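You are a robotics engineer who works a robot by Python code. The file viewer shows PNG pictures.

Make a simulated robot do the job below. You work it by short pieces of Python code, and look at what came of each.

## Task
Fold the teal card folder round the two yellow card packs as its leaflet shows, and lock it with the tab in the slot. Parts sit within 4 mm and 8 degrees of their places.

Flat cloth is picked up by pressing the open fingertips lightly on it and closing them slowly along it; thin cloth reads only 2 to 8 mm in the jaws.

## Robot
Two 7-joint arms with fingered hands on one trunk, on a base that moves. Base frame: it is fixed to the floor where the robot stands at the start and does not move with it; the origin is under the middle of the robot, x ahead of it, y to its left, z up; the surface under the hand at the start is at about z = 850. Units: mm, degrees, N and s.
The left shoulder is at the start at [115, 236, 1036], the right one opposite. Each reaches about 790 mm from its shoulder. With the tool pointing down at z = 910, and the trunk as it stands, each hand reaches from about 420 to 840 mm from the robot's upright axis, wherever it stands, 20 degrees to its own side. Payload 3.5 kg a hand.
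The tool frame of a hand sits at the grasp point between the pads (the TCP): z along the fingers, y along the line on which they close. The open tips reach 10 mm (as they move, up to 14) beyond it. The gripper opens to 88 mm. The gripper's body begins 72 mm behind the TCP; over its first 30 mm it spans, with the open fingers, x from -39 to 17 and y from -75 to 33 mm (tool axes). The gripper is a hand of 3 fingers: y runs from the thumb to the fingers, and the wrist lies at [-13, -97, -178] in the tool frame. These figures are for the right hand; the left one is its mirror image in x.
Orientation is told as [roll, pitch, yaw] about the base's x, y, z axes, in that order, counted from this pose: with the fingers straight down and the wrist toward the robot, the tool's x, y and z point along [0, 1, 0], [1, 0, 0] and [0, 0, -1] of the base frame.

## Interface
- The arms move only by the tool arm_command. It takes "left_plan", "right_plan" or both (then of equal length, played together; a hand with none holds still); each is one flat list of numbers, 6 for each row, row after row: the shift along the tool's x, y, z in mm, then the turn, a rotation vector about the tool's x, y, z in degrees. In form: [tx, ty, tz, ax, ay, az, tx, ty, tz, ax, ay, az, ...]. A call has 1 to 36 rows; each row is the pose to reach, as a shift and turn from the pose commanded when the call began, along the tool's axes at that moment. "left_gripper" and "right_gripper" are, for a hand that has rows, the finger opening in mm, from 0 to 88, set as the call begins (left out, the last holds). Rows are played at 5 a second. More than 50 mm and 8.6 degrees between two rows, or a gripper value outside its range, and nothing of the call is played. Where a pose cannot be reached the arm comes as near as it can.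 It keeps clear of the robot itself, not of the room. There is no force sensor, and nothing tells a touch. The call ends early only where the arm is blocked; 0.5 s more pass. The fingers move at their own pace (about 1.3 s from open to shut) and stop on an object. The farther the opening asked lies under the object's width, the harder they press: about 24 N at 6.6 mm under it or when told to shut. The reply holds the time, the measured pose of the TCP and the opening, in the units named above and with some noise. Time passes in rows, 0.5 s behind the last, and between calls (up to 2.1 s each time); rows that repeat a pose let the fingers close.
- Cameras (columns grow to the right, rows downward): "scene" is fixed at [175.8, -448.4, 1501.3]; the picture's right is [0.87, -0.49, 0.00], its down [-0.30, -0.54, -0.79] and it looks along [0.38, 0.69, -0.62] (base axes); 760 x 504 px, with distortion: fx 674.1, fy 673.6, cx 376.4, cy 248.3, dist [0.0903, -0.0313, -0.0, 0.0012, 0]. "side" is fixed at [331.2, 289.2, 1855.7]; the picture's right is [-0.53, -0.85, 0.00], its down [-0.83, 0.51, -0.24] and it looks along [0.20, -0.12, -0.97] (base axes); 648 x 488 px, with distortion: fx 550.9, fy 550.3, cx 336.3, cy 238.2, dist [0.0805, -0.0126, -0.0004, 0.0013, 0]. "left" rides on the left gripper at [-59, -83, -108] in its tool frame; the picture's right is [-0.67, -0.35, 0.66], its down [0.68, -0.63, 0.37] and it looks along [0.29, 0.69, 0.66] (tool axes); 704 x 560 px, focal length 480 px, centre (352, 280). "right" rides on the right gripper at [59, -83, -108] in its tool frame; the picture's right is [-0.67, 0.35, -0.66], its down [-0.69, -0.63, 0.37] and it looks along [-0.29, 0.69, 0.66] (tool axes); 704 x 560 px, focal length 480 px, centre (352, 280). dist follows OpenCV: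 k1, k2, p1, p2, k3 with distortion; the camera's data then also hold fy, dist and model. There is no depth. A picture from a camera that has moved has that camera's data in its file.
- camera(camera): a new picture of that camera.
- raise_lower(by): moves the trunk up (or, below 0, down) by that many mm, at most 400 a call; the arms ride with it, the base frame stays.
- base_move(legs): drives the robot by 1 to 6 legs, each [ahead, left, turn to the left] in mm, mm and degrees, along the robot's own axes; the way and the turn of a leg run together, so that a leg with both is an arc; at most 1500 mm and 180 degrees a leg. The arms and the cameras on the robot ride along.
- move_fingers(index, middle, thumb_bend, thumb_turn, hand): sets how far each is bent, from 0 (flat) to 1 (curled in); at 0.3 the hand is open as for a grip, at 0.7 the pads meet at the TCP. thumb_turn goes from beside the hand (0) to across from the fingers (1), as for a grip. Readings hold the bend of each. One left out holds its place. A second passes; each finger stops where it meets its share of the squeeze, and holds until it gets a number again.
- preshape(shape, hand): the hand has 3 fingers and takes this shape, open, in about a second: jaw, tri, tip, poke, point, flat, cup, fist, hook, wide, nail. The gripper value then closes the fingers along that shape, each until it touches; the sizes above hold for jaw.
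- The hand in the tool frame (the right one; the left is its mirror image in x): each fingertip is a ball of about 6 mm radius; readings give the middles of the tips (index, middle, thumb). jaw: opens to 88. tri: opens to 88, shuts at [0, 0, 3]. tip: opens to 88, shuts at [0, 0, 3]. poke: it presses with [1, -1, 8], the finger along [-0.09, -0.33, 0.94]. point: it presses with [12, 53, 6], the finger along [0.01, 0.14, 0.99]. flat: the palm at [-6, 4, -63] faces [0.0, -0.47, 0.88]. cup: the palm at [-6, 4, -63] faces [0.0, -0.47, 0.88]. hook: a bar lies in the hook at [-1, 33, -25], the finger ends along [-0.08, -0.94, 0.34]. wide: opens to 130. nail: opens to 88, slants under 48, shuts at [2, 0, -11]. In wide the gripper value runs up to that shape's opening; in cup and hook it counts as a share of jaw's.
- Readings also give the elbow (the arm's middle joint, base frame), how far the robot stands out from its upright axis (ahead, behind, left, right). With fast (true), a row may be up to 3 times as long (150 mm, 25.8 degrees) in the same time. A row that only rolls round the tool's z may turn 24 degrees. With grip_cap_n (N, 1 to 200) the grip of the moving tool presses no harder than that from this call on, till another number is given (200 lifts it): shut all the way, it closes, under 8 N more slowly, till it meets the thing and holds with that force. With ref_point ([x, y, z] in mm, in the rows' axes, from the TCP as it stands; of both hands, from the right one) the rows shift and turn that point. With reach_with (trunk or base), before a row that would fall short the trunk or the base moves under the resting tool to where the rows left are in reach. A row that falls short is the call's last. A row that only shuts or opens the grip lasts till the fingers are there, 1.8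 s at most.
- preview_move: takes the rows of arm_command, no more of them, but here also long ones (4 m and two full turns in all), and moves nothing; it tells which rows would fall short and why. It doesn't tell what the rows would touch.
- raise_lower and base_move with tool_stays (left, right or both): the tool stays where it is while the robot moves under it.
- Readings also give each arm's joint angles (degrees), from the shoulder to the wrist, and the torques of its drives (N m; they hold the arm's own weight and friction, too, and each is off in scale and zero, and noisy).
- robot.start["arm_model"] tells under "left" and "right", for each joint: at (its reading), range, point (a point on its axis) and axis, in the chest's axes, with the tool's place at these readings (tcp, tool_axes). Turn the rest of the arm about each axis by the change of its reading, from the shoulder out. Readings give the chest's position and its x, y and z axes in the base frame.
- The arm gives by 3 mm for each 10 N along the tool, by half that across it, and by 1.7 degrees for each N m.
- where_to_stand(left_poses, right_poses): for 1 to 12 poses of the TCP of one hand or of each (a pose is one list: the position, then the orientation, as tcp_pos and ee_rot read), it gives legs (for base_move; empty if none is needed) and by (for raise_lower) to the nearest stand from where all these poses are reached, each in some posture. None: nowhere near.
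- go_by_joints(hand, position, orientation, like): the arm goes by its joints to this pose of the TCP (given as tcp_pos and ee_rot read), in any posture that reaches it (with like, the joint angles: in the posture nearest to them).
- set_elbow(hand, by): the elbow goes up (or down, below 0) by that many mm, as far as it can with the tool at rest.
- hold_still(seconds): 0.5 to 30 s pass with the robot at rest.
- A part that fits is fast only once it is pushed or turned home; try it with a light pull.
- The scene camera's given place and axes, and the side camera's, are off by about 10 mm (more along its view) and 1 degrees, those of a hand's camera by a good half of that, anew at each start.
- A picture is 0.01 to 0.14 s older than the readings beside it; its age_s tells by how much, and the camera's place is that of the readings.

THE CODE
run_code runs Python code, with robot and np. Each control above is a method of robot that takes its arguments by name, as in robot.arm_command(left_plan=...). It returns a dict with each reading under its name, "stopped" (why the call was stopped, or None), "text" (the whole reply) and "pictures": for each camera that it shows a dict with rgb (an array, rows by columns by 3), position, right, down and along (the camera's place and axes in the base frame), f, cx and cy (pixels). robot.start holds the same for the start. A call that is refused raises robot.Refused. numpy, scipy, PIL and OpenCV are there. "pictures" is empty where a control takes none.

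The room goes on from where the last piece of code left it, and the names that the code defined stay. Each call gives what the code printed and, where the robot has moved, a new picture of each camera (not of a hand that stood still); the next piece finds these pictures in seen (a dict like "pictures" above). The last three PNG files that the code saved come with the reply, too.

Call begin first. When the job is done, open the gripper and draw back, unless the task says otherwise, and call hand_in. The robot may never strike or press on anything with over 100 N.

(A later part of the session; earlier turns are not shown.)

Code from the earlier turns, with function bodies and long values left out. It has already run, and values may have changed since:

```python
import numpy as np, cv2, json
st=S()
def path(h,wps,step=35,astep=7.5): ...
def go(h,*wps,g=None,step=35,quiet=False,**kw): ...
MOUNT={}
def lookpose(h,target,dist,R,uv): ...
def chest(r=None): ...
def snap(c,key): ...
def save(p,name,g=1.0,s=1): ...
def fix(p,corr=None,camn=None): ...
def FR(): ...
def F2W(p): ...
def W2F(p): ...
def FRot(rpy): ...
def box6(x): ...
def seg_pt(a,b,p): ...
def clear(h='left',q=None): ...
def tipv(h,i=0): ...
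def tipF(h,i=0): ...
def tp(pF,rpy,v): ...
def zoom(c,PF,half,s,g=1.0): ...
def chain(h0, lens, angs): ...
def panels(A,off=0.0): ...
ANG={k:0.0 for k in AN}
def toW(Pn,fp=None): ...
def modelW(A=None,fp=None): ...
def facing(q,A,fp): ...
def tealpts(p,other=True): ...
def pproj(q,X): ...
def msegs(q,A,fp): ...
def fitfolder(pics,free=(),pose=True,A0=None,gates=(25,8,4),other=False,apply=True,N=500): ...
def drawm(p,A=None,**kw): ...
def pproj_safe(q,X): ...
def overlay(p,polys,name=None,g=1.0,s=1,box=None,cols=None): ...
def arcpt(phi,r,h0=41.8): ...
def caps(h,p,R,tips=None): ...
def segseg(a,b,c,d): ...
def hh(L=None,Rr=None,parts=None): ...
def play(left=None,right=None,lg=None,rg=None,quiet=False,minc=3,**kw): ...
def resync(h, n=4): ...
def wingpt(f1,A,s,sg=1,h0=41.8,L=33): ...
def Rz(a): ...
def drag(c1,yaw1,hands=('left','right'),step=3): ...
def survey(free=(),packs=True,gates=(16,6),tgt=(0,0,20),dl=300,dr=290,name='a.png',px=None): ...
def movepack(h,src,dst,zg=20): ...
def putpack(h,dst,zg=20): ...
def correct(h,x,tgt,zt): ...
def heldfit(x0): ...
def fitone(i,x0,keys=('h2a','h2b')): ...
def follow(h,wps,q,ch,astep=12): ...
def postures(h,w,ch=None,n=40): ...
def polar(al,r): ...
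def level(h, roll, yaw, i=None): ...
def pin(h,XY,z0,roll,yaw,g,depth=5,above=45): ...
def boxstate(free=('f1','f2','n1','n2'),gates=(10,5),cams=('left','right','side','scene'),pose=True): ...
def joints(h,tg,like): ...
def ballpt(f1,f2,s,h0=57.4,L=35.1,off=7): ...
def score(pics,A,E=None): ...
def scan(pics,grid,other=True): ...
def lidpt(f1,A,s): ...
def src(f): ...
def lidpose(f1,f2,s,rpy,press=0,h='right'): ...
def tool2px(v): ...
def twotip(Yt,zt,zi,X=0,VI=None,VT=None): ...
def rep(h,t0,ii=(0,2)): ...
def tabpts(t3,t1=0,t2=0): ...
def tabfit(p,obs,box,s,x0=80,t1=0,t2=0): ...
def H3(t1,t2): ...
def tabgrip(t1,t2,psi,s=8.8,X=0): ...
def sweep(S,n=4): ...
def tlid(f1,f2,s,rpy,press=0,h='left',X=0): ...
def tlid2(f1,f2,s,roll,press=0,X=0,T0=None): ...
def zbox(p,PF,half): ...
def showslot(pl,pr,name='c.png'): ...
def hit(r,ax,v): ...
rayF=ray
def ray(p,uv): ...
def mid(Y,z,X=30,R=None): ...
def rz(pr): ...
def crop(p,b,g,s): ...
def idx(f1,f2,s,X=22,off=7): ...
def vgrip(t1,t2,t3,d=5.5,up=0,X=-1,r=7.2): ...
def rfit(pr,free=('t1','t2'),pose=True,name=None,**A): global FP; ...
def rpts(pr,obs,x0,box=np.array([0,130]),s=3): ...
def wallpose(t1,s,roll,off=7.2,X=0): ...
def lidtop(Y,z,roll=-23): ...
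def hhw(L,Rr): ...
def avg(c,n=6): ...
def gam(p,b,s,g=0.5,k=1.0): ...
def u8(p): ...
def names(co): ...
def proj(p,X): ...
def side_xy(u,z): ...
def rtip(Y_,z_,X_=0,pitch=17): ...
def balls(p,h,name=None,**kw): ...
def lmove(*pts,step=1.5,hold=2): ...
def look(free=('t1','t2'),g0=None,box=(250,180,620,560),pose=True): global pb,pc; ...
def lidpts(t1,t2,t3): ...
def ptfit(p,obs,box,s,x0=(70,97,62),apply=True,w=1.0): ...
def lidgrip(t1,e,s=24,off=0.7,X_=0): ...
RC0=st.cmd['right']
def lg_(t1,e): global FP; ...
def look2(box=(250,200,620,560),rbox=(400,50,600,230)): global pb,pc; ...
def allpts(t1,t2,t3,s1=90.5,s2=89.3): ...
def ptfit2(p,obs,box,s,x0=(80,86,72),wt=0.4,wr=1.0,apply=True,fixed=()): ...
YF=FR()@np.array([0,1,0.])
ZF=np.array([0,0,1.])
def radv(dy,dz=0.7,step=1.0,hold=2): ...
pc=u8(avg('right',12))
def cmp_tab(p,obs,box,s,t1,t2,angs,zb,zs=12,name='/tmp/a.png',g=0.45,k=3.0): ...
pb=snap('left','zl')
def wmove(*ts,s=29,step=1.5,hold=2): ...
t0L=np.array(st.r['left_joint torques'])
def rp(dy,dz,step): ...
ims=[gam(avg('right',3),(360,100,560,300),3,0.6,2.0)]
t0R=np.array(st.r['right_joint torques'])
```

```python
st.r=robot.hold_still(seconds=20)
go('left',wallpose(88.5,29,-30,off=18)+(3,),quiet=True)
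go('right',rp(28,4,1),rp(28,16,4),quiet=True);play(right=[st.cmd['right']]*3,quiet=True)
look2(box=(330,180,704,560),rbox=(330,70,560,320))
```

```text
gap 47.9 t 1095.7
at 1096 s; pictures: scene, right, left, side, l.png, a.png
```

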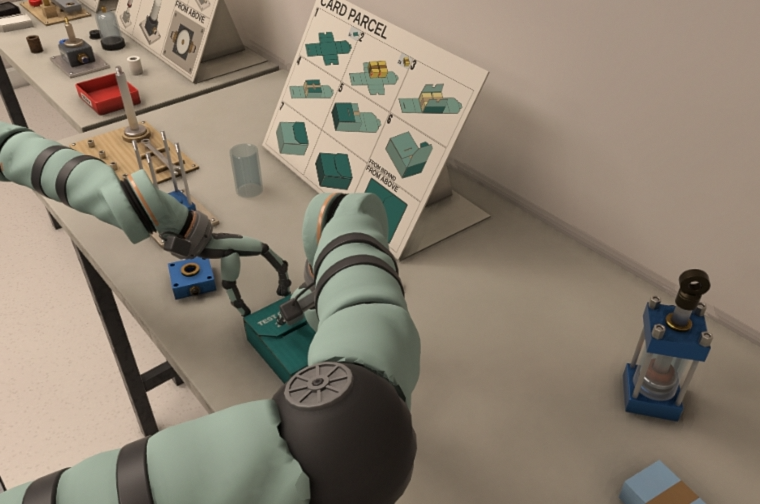

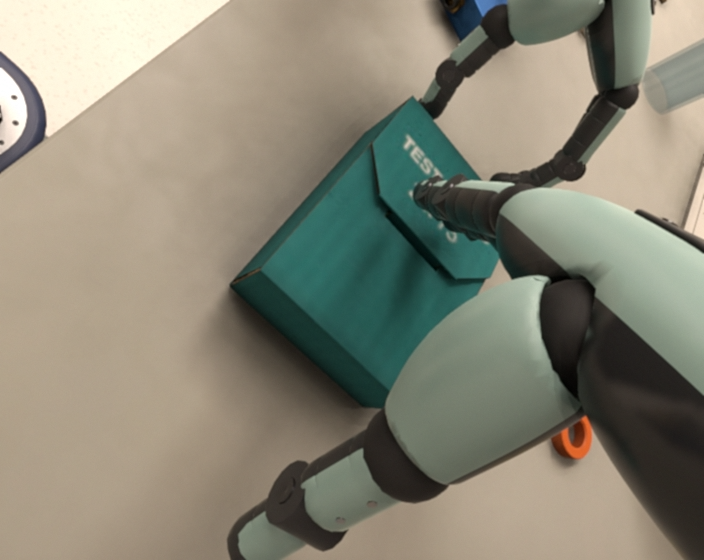

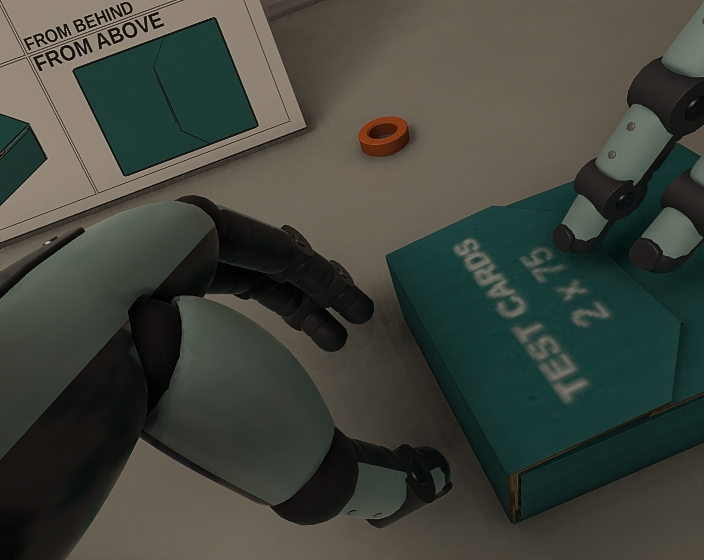

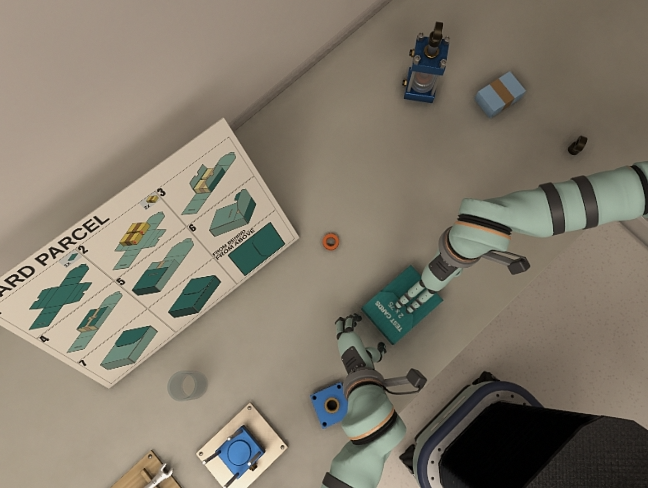

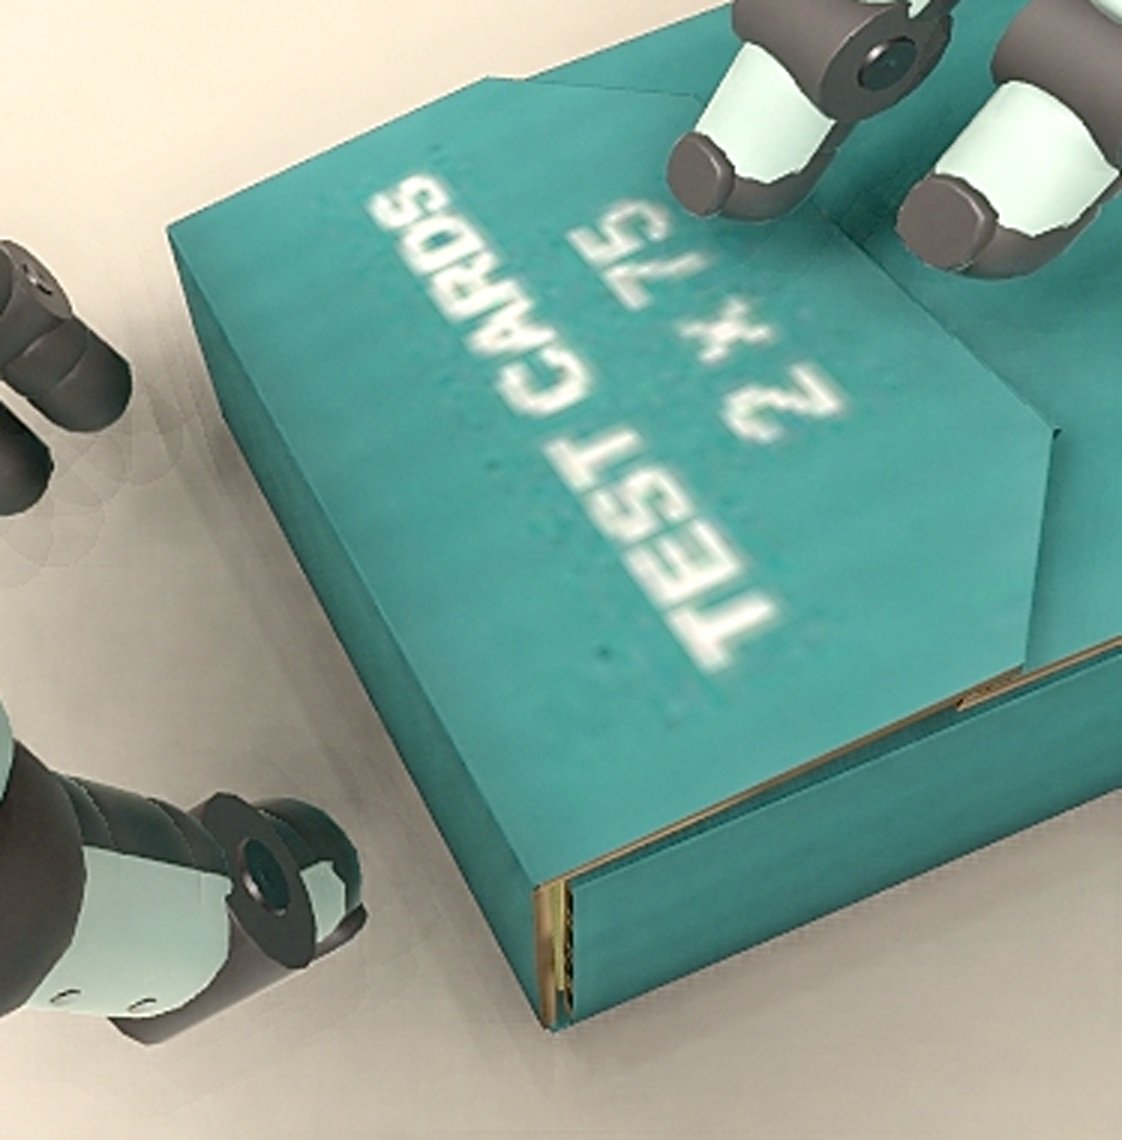

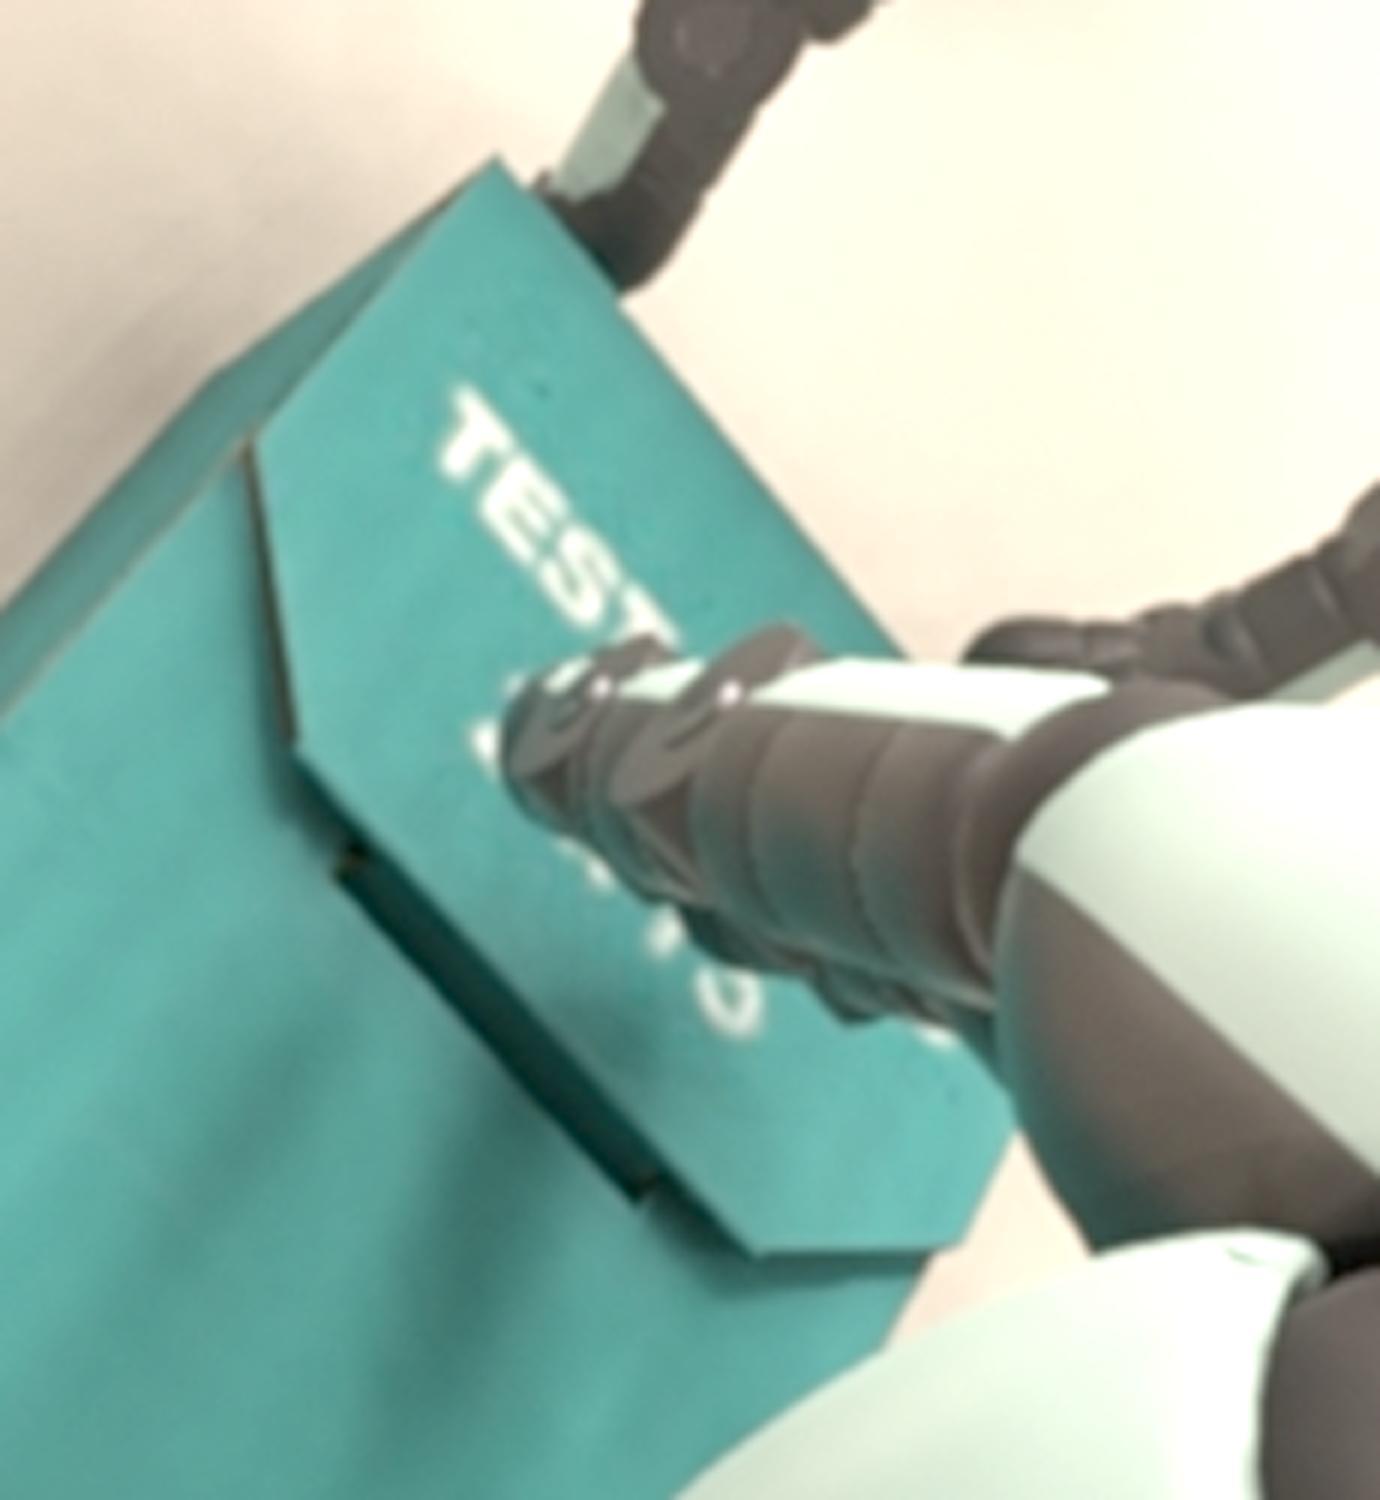

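```python
pbA,pcA=pb,pc
st.r=robot.hold_still(seconds=30);st.r=robot.hold_still(seconds=30)
look2(box=(330,180,704,560),rbox=(330,70,560,320))
save(np.hstack([gam(p_,(350,130,500,300),6,0.6,2.0) for p_ in (pcA,pc)]),'/tmp/a.png')
save(np.hstack([gam(p_,(480,300,704,540),4,0.6,2.6) for p_ in (pbA,pb)]),'/tmp/l.png')
print(np.abs(pb['rgb'][300:540,480:704].astype(float)-pbA['rgb'][300:540,480:704]).mean())
```

```text
gap 47.9 t 1155.7
1.4019841269841269
at 1156 s; pictures: scene, side, a.png, l.png
```

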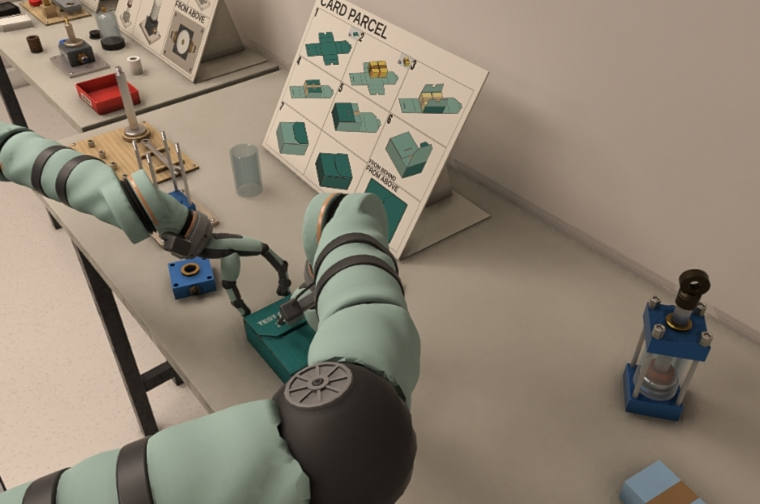

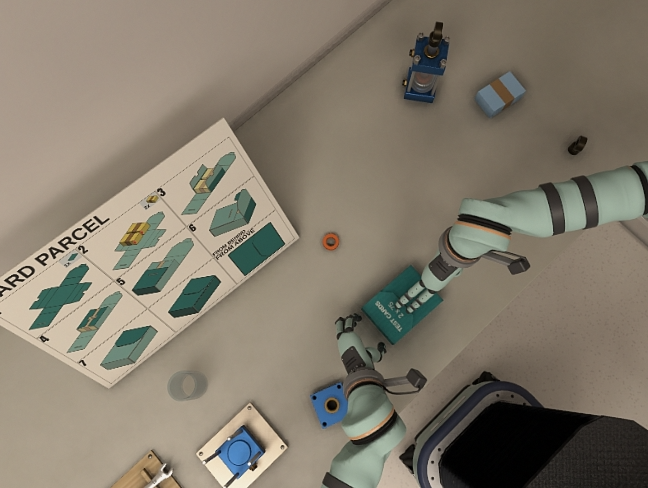

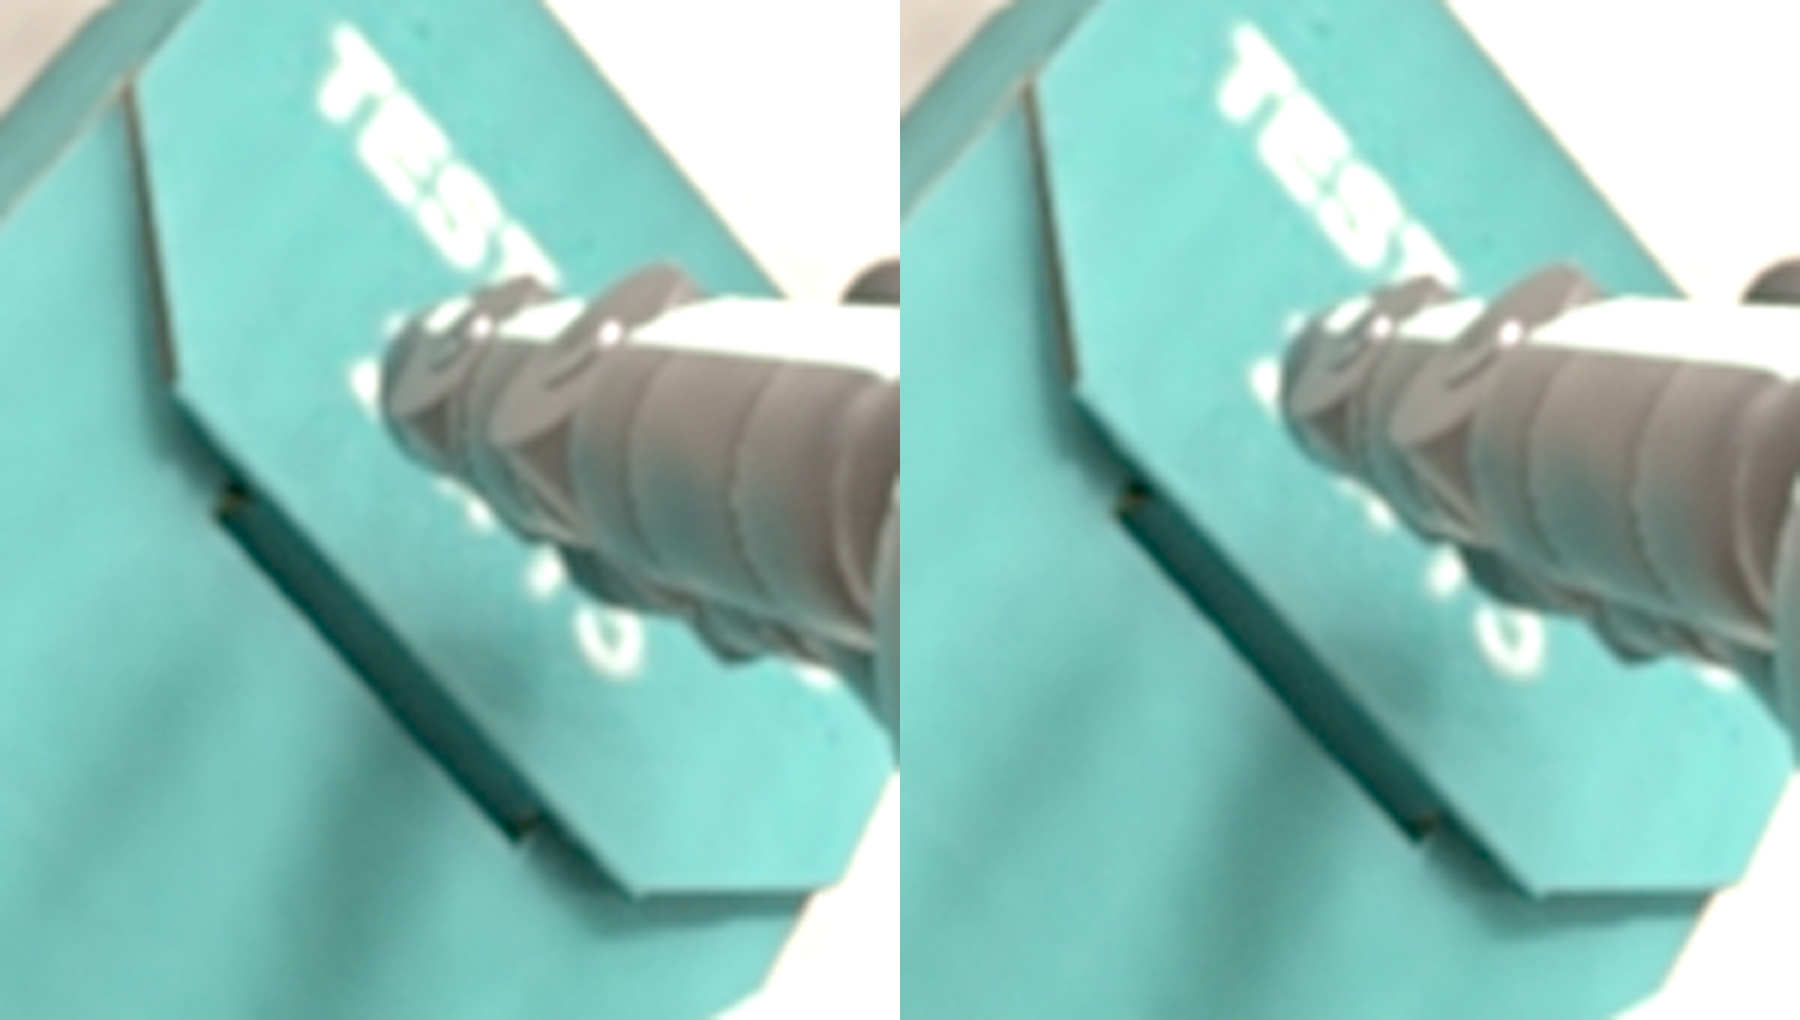

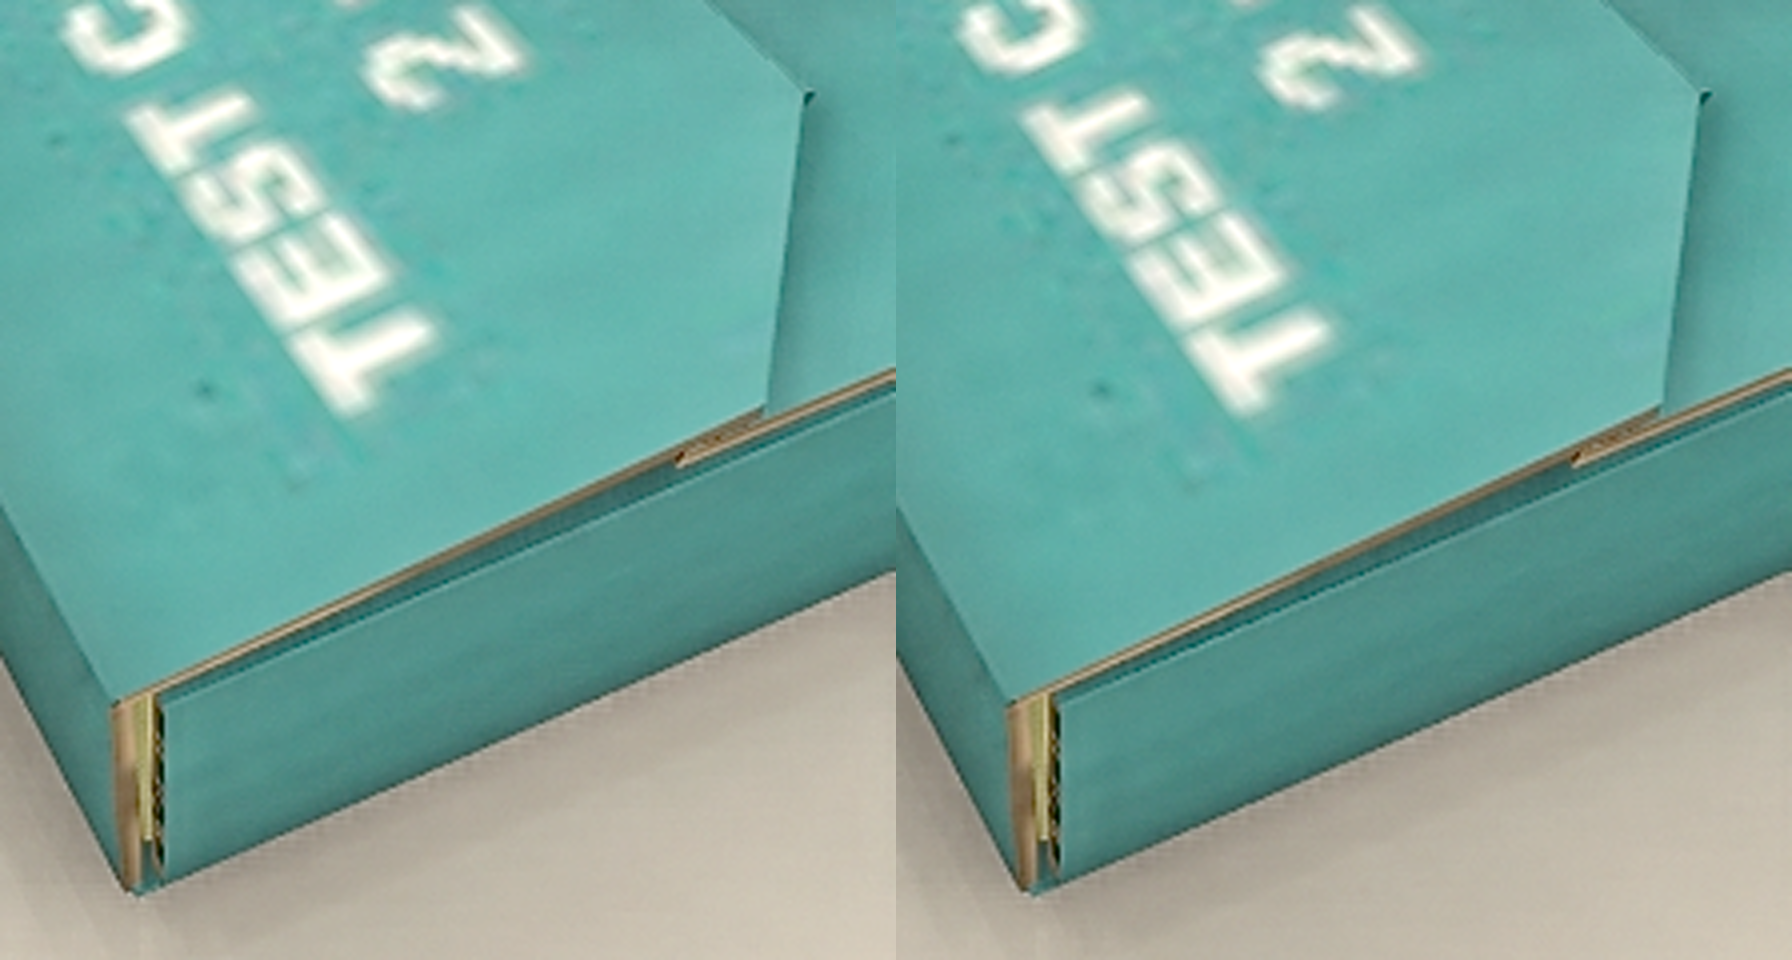

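```python
go('right',rp(0,50,15),rp(-70,80,25),quiet=True)
p_,R_=st.cmd['left']
go('left',(p_+[0,0,55],R_,15),(F2W([0,30,74]),FRot([4,0,0]),15),g=88,quiet=True);play(left=[st.cmd['left']]*3,quiet=True)
pb=u8(avg('left',6));ANG.update(t1=90,t2=87.5,t3=90,s1=88,s2=90)
fitfolder([pb],('t1','t2','s1','s2'),gates=(6,3,2),other=True)
drawm(pb,name='/tmp/l.png',s=3,g=2.2,box=(300,130,704,560))
u_=proj(fix(pb),F2W([0,0,38])).astype(int);print(u_)
save(gam(pb,(u_[0]-55,u_[1]-58,u_[0]+55,u_[1]+57),10,0.5,3.0),'/tmp/a.png')
qf=fix(pb)
for X_ in(-16,16):
  for th in (65,75,85,90,95,105):
    a_=np.radians(th);P0_=np.array([X_,0,39.]);P1_=P0_+4*np.array([0,-np.cos(a_),-np.sin(a_)])
    d_=(proj(qf,F2W(P1_))-proj(qf,F2W(P0_)))*10;print(X_,th,d_.round(1),round(np.degrees(np.arctan2(d_[1],d_[0])),1))
```

```text
folder [369.9 125.4 852.2] 8.4 {'t1': 85.9, 't2': 90.8, 's1': 89.3, 's2': 88.1} n [500] med 0.12
[507 343]
-16 65 [ 93.2 -12.6] -7.7
-16 75 [80.9  2.2] 1.6
-16 85 [66.2 16.8] 14.2
-16 90 [58.1 23.9] 22.4
-16 95 [49.6 30.9] 31.9
-16 105 [31.5 44. ] 54.4
16 65 [86.7 -4. ] -2.6
16 75 [77.1 10.3] 7.6
16 85 [65.3 24.3] 20.4
16 90 [58.6 31. ] 27.8
16 95 [51.5 37.4] 36.0
16 105 [36.2 49.4] 53.8
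at 1161 s; pictures: scene, right, left, side, l.png, a.png
```

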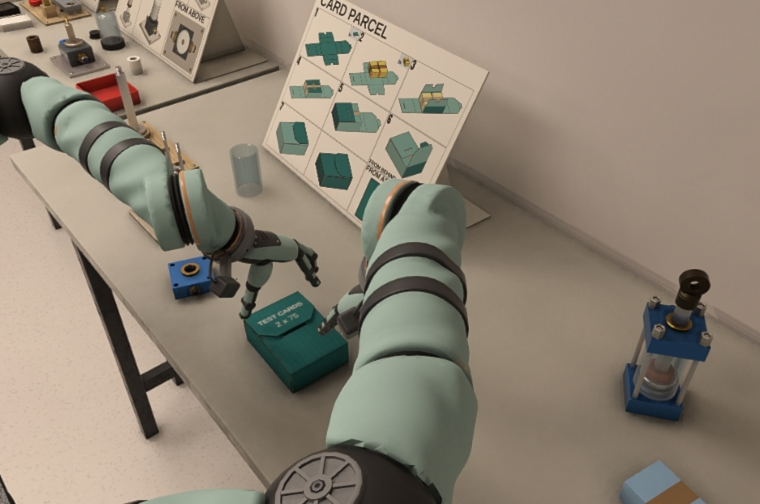

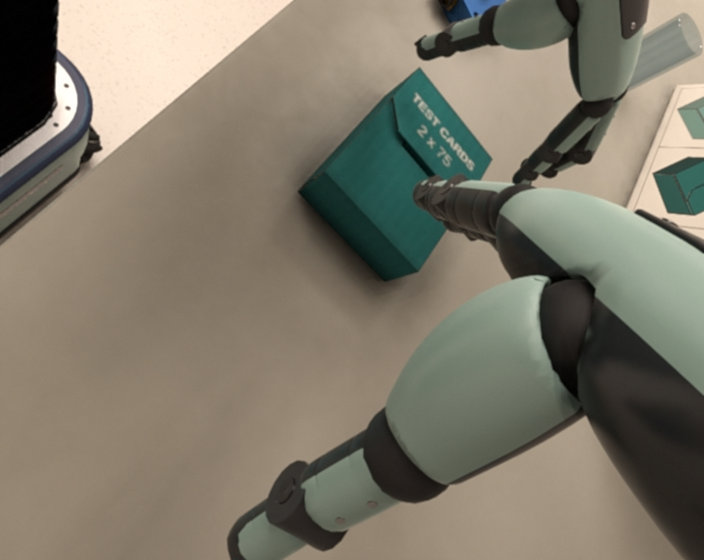

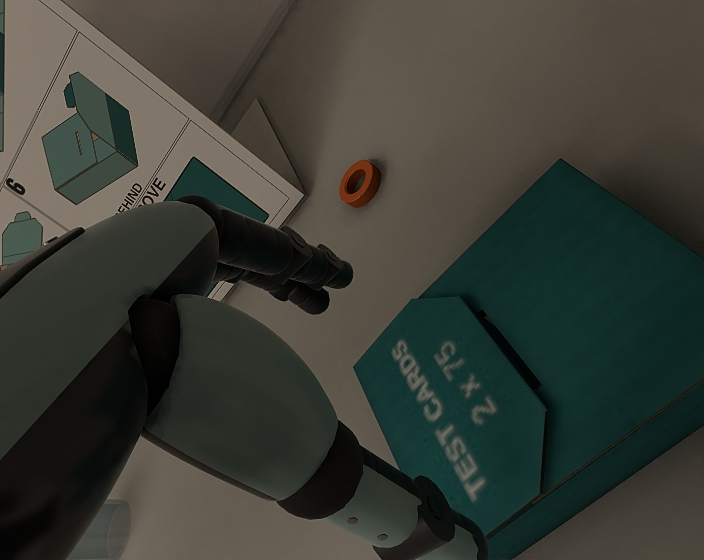

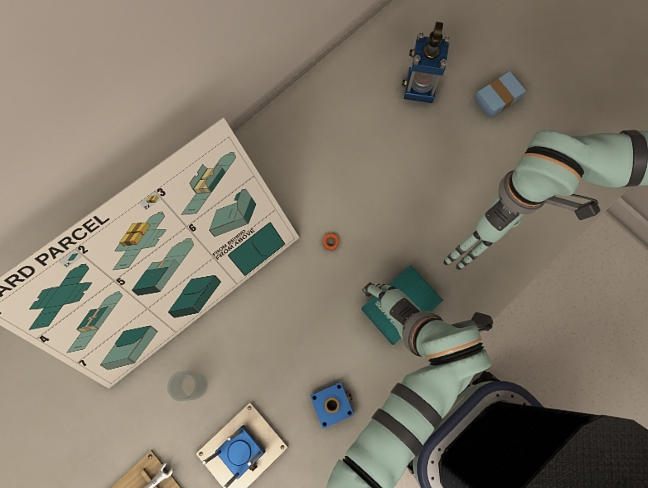

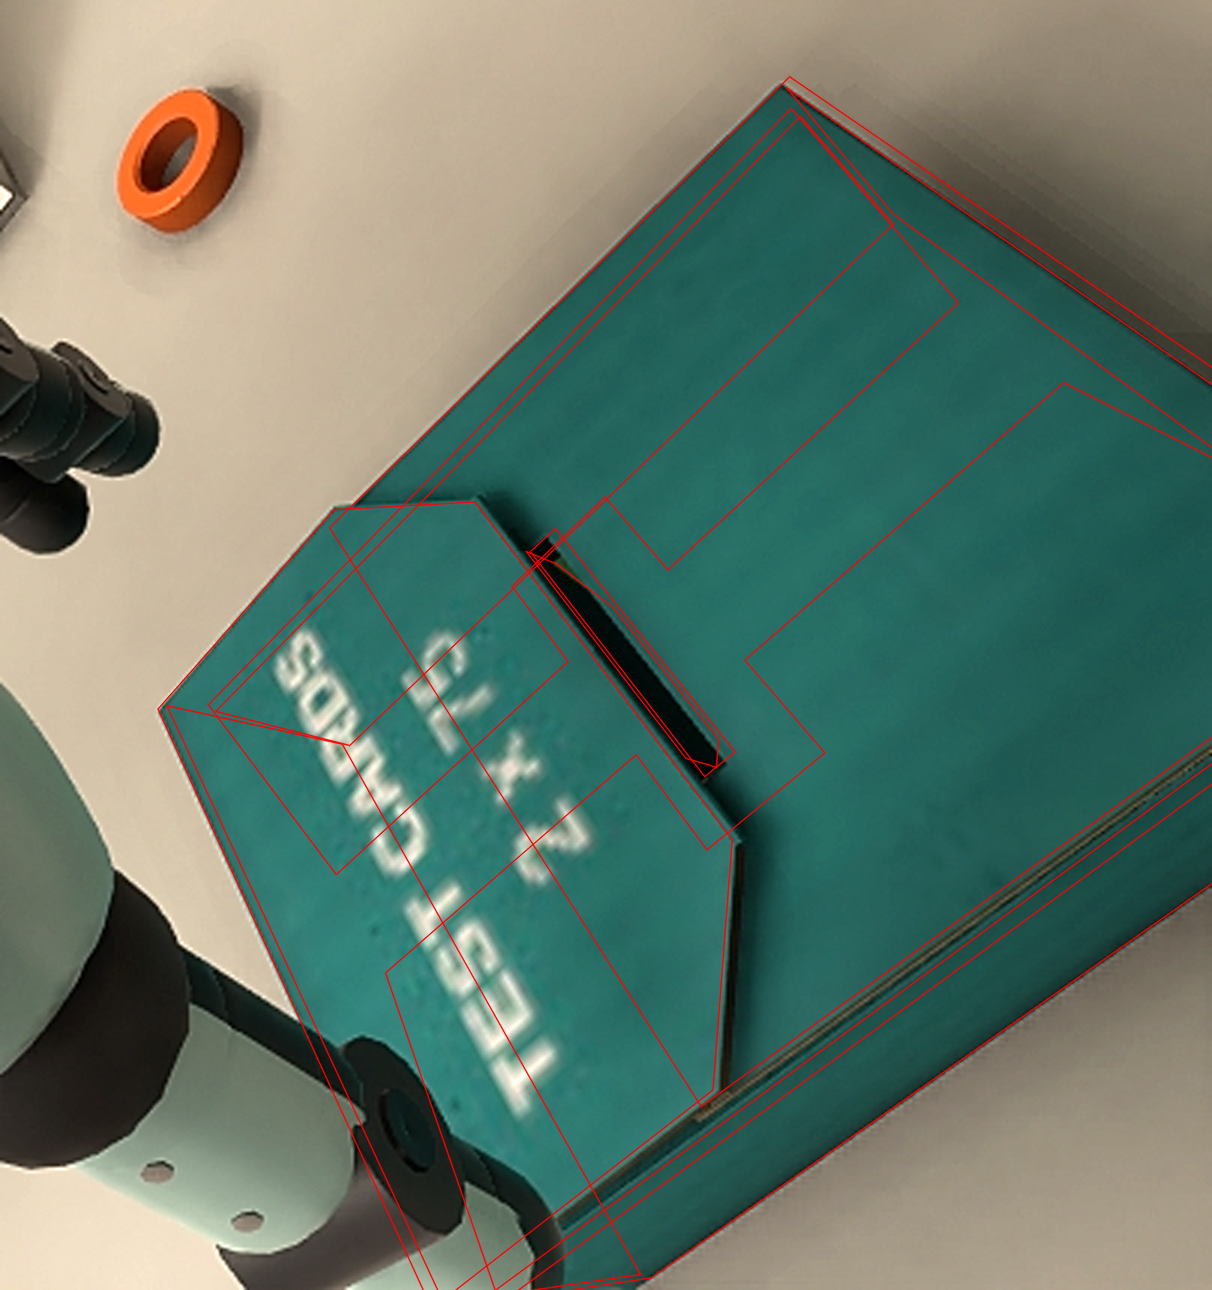

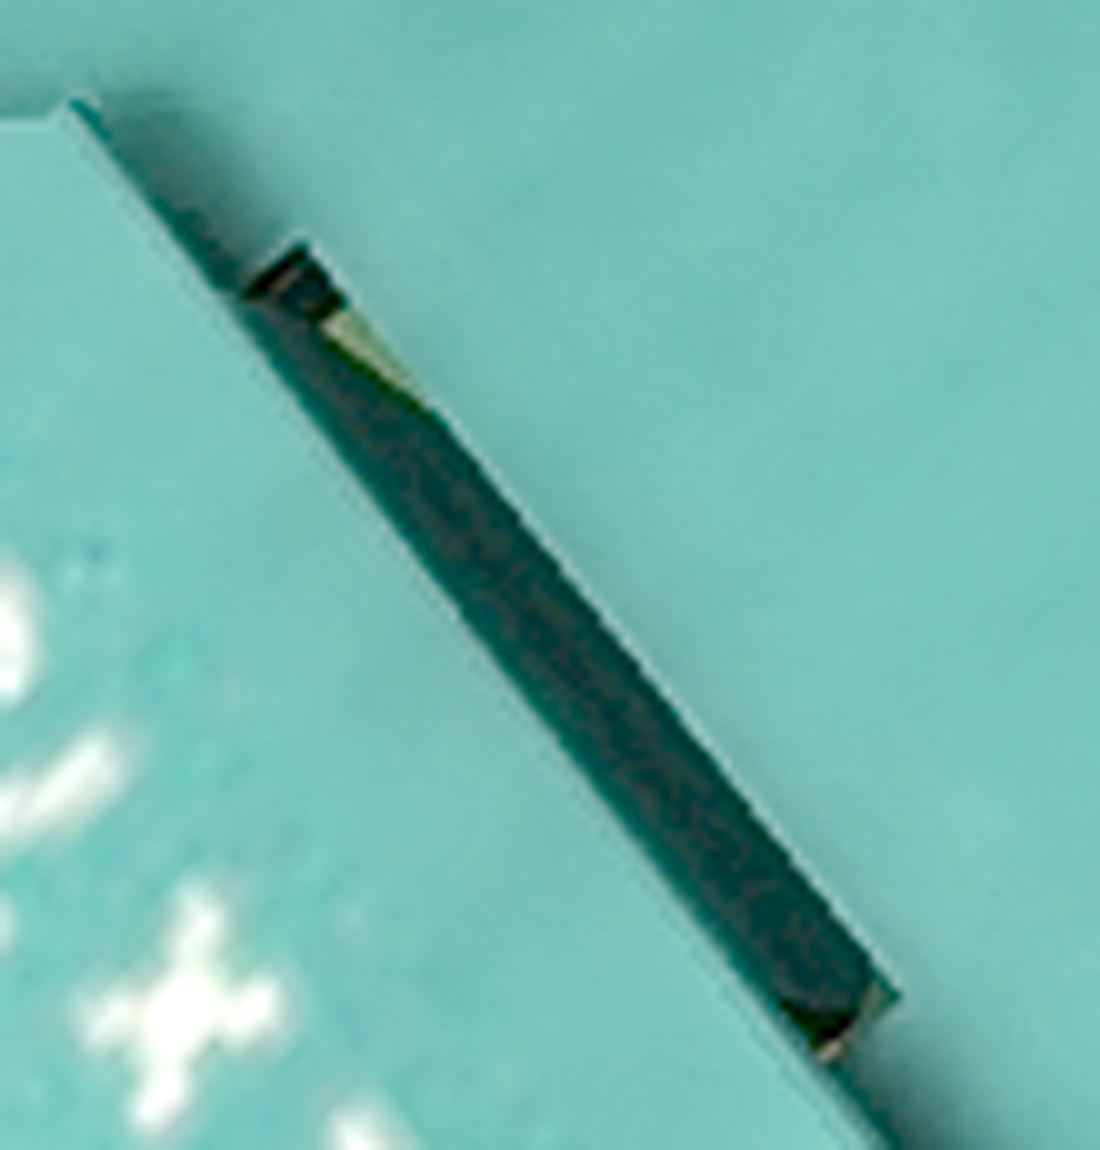

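```python
ch=chest();q0_=np.array(st.r['left_joint angles'])
for rpy_,uv_,d_ in(([0,-20,0],(520,330),185),([0,-20,20],(500,330),185),([0,-25,25],(480,330),190),([0,-15,25],(500,300),190)):
    w_=lookpose('left',F2W([-42,0,28]),d_,FRot(rpy_),uv_);cam_=W2F(w_[0]+w_[1]@MOUNT['left'][0])
    f_=follow('left',[w_],q0_,ch);print(rpy_,W2F(w_[0]).round(),cam_.round(),[W2F(w_[0]+w_[1]@np.array(t_)).round() for t_ in st.r['left_fingertips']],W2F(w_[0]+w_[1]@[13,-97,-178]).round(),f_,clear('left',f_[0][0]),hh(w_))
```

```text
[0, -20, 0] [-65.  38.  76.] [-180.  -21.  149.] [array([-19.,  32.,  91.]), array([-17.,  47.,  91.]), array([-111.,   38.,   59.])] [-217.   51.  210.] [([88, 43, -83, 128, 63, -117, 144], np.float64(0.0))] 135 (105, 'idx', 'mid')
[0, -20, 20] [-77.  22.  72.] [-165.  -73.  146.] [array([-32.,  32.,  87.]), array([-35.,  47.,  87.]), array([-120.,    6.,   55.])] [-224.  -18.  206.] [([72, 27, -68, 120, 87, -164, 172], np.float64(12.4))] 117 (104, 'idx', 'idx')
[0, -25, 25] [-85.   9.  68.] [-170.  -95.  131.] [array([-43.,  23.,  87.]), array([-47.,  37.,  87.]), array([-126.,  -10.,   47.])] [-239.  -48.  189.] [([69, 24, -69, 119, 78, -164, 172], np.float64(31.2))] 126 (97, 'idx', 'idx')
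[0, -15, 25] [-87.  23.  73.] [-160.  -76.  155.] [array([-42.,  37.,  83.]), array([-47.,  52.,  83.]), array([-130.,    3.,   60.])] [-219.  -25.  219.] [([159, -3, -141, 116, 98, -48, 172], np.float64(1.8))] 289 (110, 'idx', 'idx')
at 1161 s; pictures: none, as the robot has not moved
```

```python
def sideprof(p,box,s,bot,edges):
    # yaw and X of the parcel from the bottom edge (z=-2, X=-41.8), then edges on X=-41.9
    b=[hit(rayF(p,box,s,u),2,-1.5) for u in bot];a=np.arctan2(b[1][0]-b[0][0],b[1][1]-b[0][1]);
    if abs(a)>1.5: a=np.arctan2(b[0][0]-b[1][0],b[0][1]-b[1][1])
    Rm=Rz(np.degrees(a));x0=(Rm@b[0])[0]+42.8;print('yaw off',np.degrees(a).round(2),'x off',x0.round(2))
    for k,us in edges.items():
        P=[]
        for u in us:
            o,d=rayF(p,box,s,u);P.append(hit((Rm@o-[x0,0,0],Rm@d),0,-41.9))
        print(k,np.round(P,1).tolist(),'slope',np.degrees(np.arctan((P[1][2]-P[0][2])/abs(P[1][1]-P[0][1]))).round(1))
sideprof(pbA,(480,300),4,[(165,885),(896,572)],dict(tablid=[(117,703),(766,404)],wingtop=[(168,702),(896,392)],slotlid=[(896,367),(683,452)],twall=[(128,886),(110,706)],wing=[(165,885),(168,702)]))
save(gam(pb,(480,370,704,560),6,0.6,2.6),'/tmp/a.png')
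```

```text
yaw off 0.33 x off -0.8
tablid [[-41.9, 58.4, 35.8], [-41.9, 16.2, 39.7]] slope 5.2
wingtop [[-41.9, 55.0, 32.4], [-41.9, 5.3, 32.6]] slope 0.3
slotlid [[-41.9, 6.6, 36.8], [-41.9, 21.2, 37.6]] slope 3.3
twall [[-41.9, 57.5, -1.5], [-41.9, 58.8, 35.8]] slope 88.0
wing [[-41.9, 54.5, -5.2], [-41.9, 55.0, 32.4]] slope 89.3
at 1161 s; pictures: a.png
```

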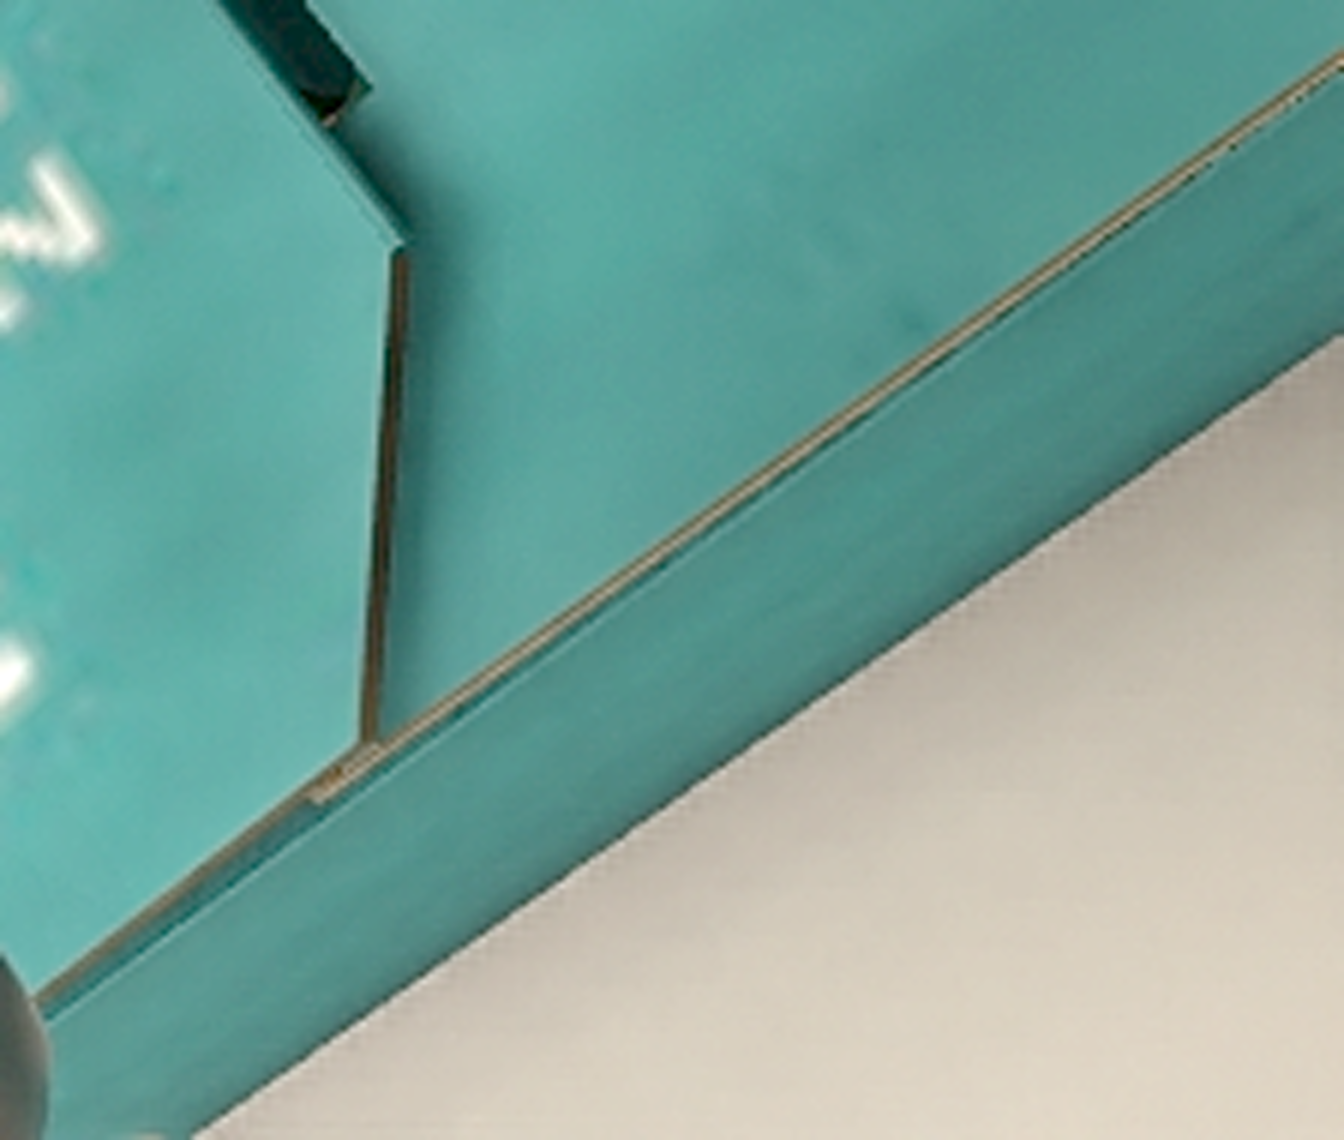

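```python
go('left',(F2W([0,16,74]),FRot([0,0,0]),10),g=26,quiet=True);play(left=[st.cmd['left']]*5,quiet=True)
TT=np.array(st.r['left_fingertips']);print(TT)
Rl,low=level('left',-6,0);print(low,[(FR().T@Rl@t_).round(1) for t_ in TT])
def lp(Y_,z_,step): return (F2W([0,Y_,z_-low]),Rl,step)
go('left',lp(14,52,8),quiet=True);t0L=np.array(st.r['left_joint torques'])
go('left',lp(14,46,2),lp(14.3,42.0,0.8),quiet=True);play(left=[st.cmd['left']]*2,quiet=True);rep('left',t0L,(0,1,2))
pb=u8(avg('left',3));pc=u8(avg('right',4));save(gam(pb,(300,200,704,560),3,0.7,2.5),'/tmp/l.png');save(gam(pc,(290,50,520,290),5,0.7,1.6),'/tmp/a.png')
```

```text
[[ -4.5  18.5   3.4]
 [  8.3  18.1   3.2]
 [  0.  -19.9   3.4]]
-3.726259771088233 [array([18.6, -4.8, -2.6]), array([18.2,  8. , -3.7]), array([-19.8,  -0.4,  -3.7])]
[[19.0, 10.3, 44.9], [19.4, 24.1, 43.3], [-18.7, 15.1, 45.8]] [-2.5 -0.5 -2.2 -0.2  0.7 -0.2  0. ]
at 1167 s; pictures: scene, left, side, l.png, a.png
```

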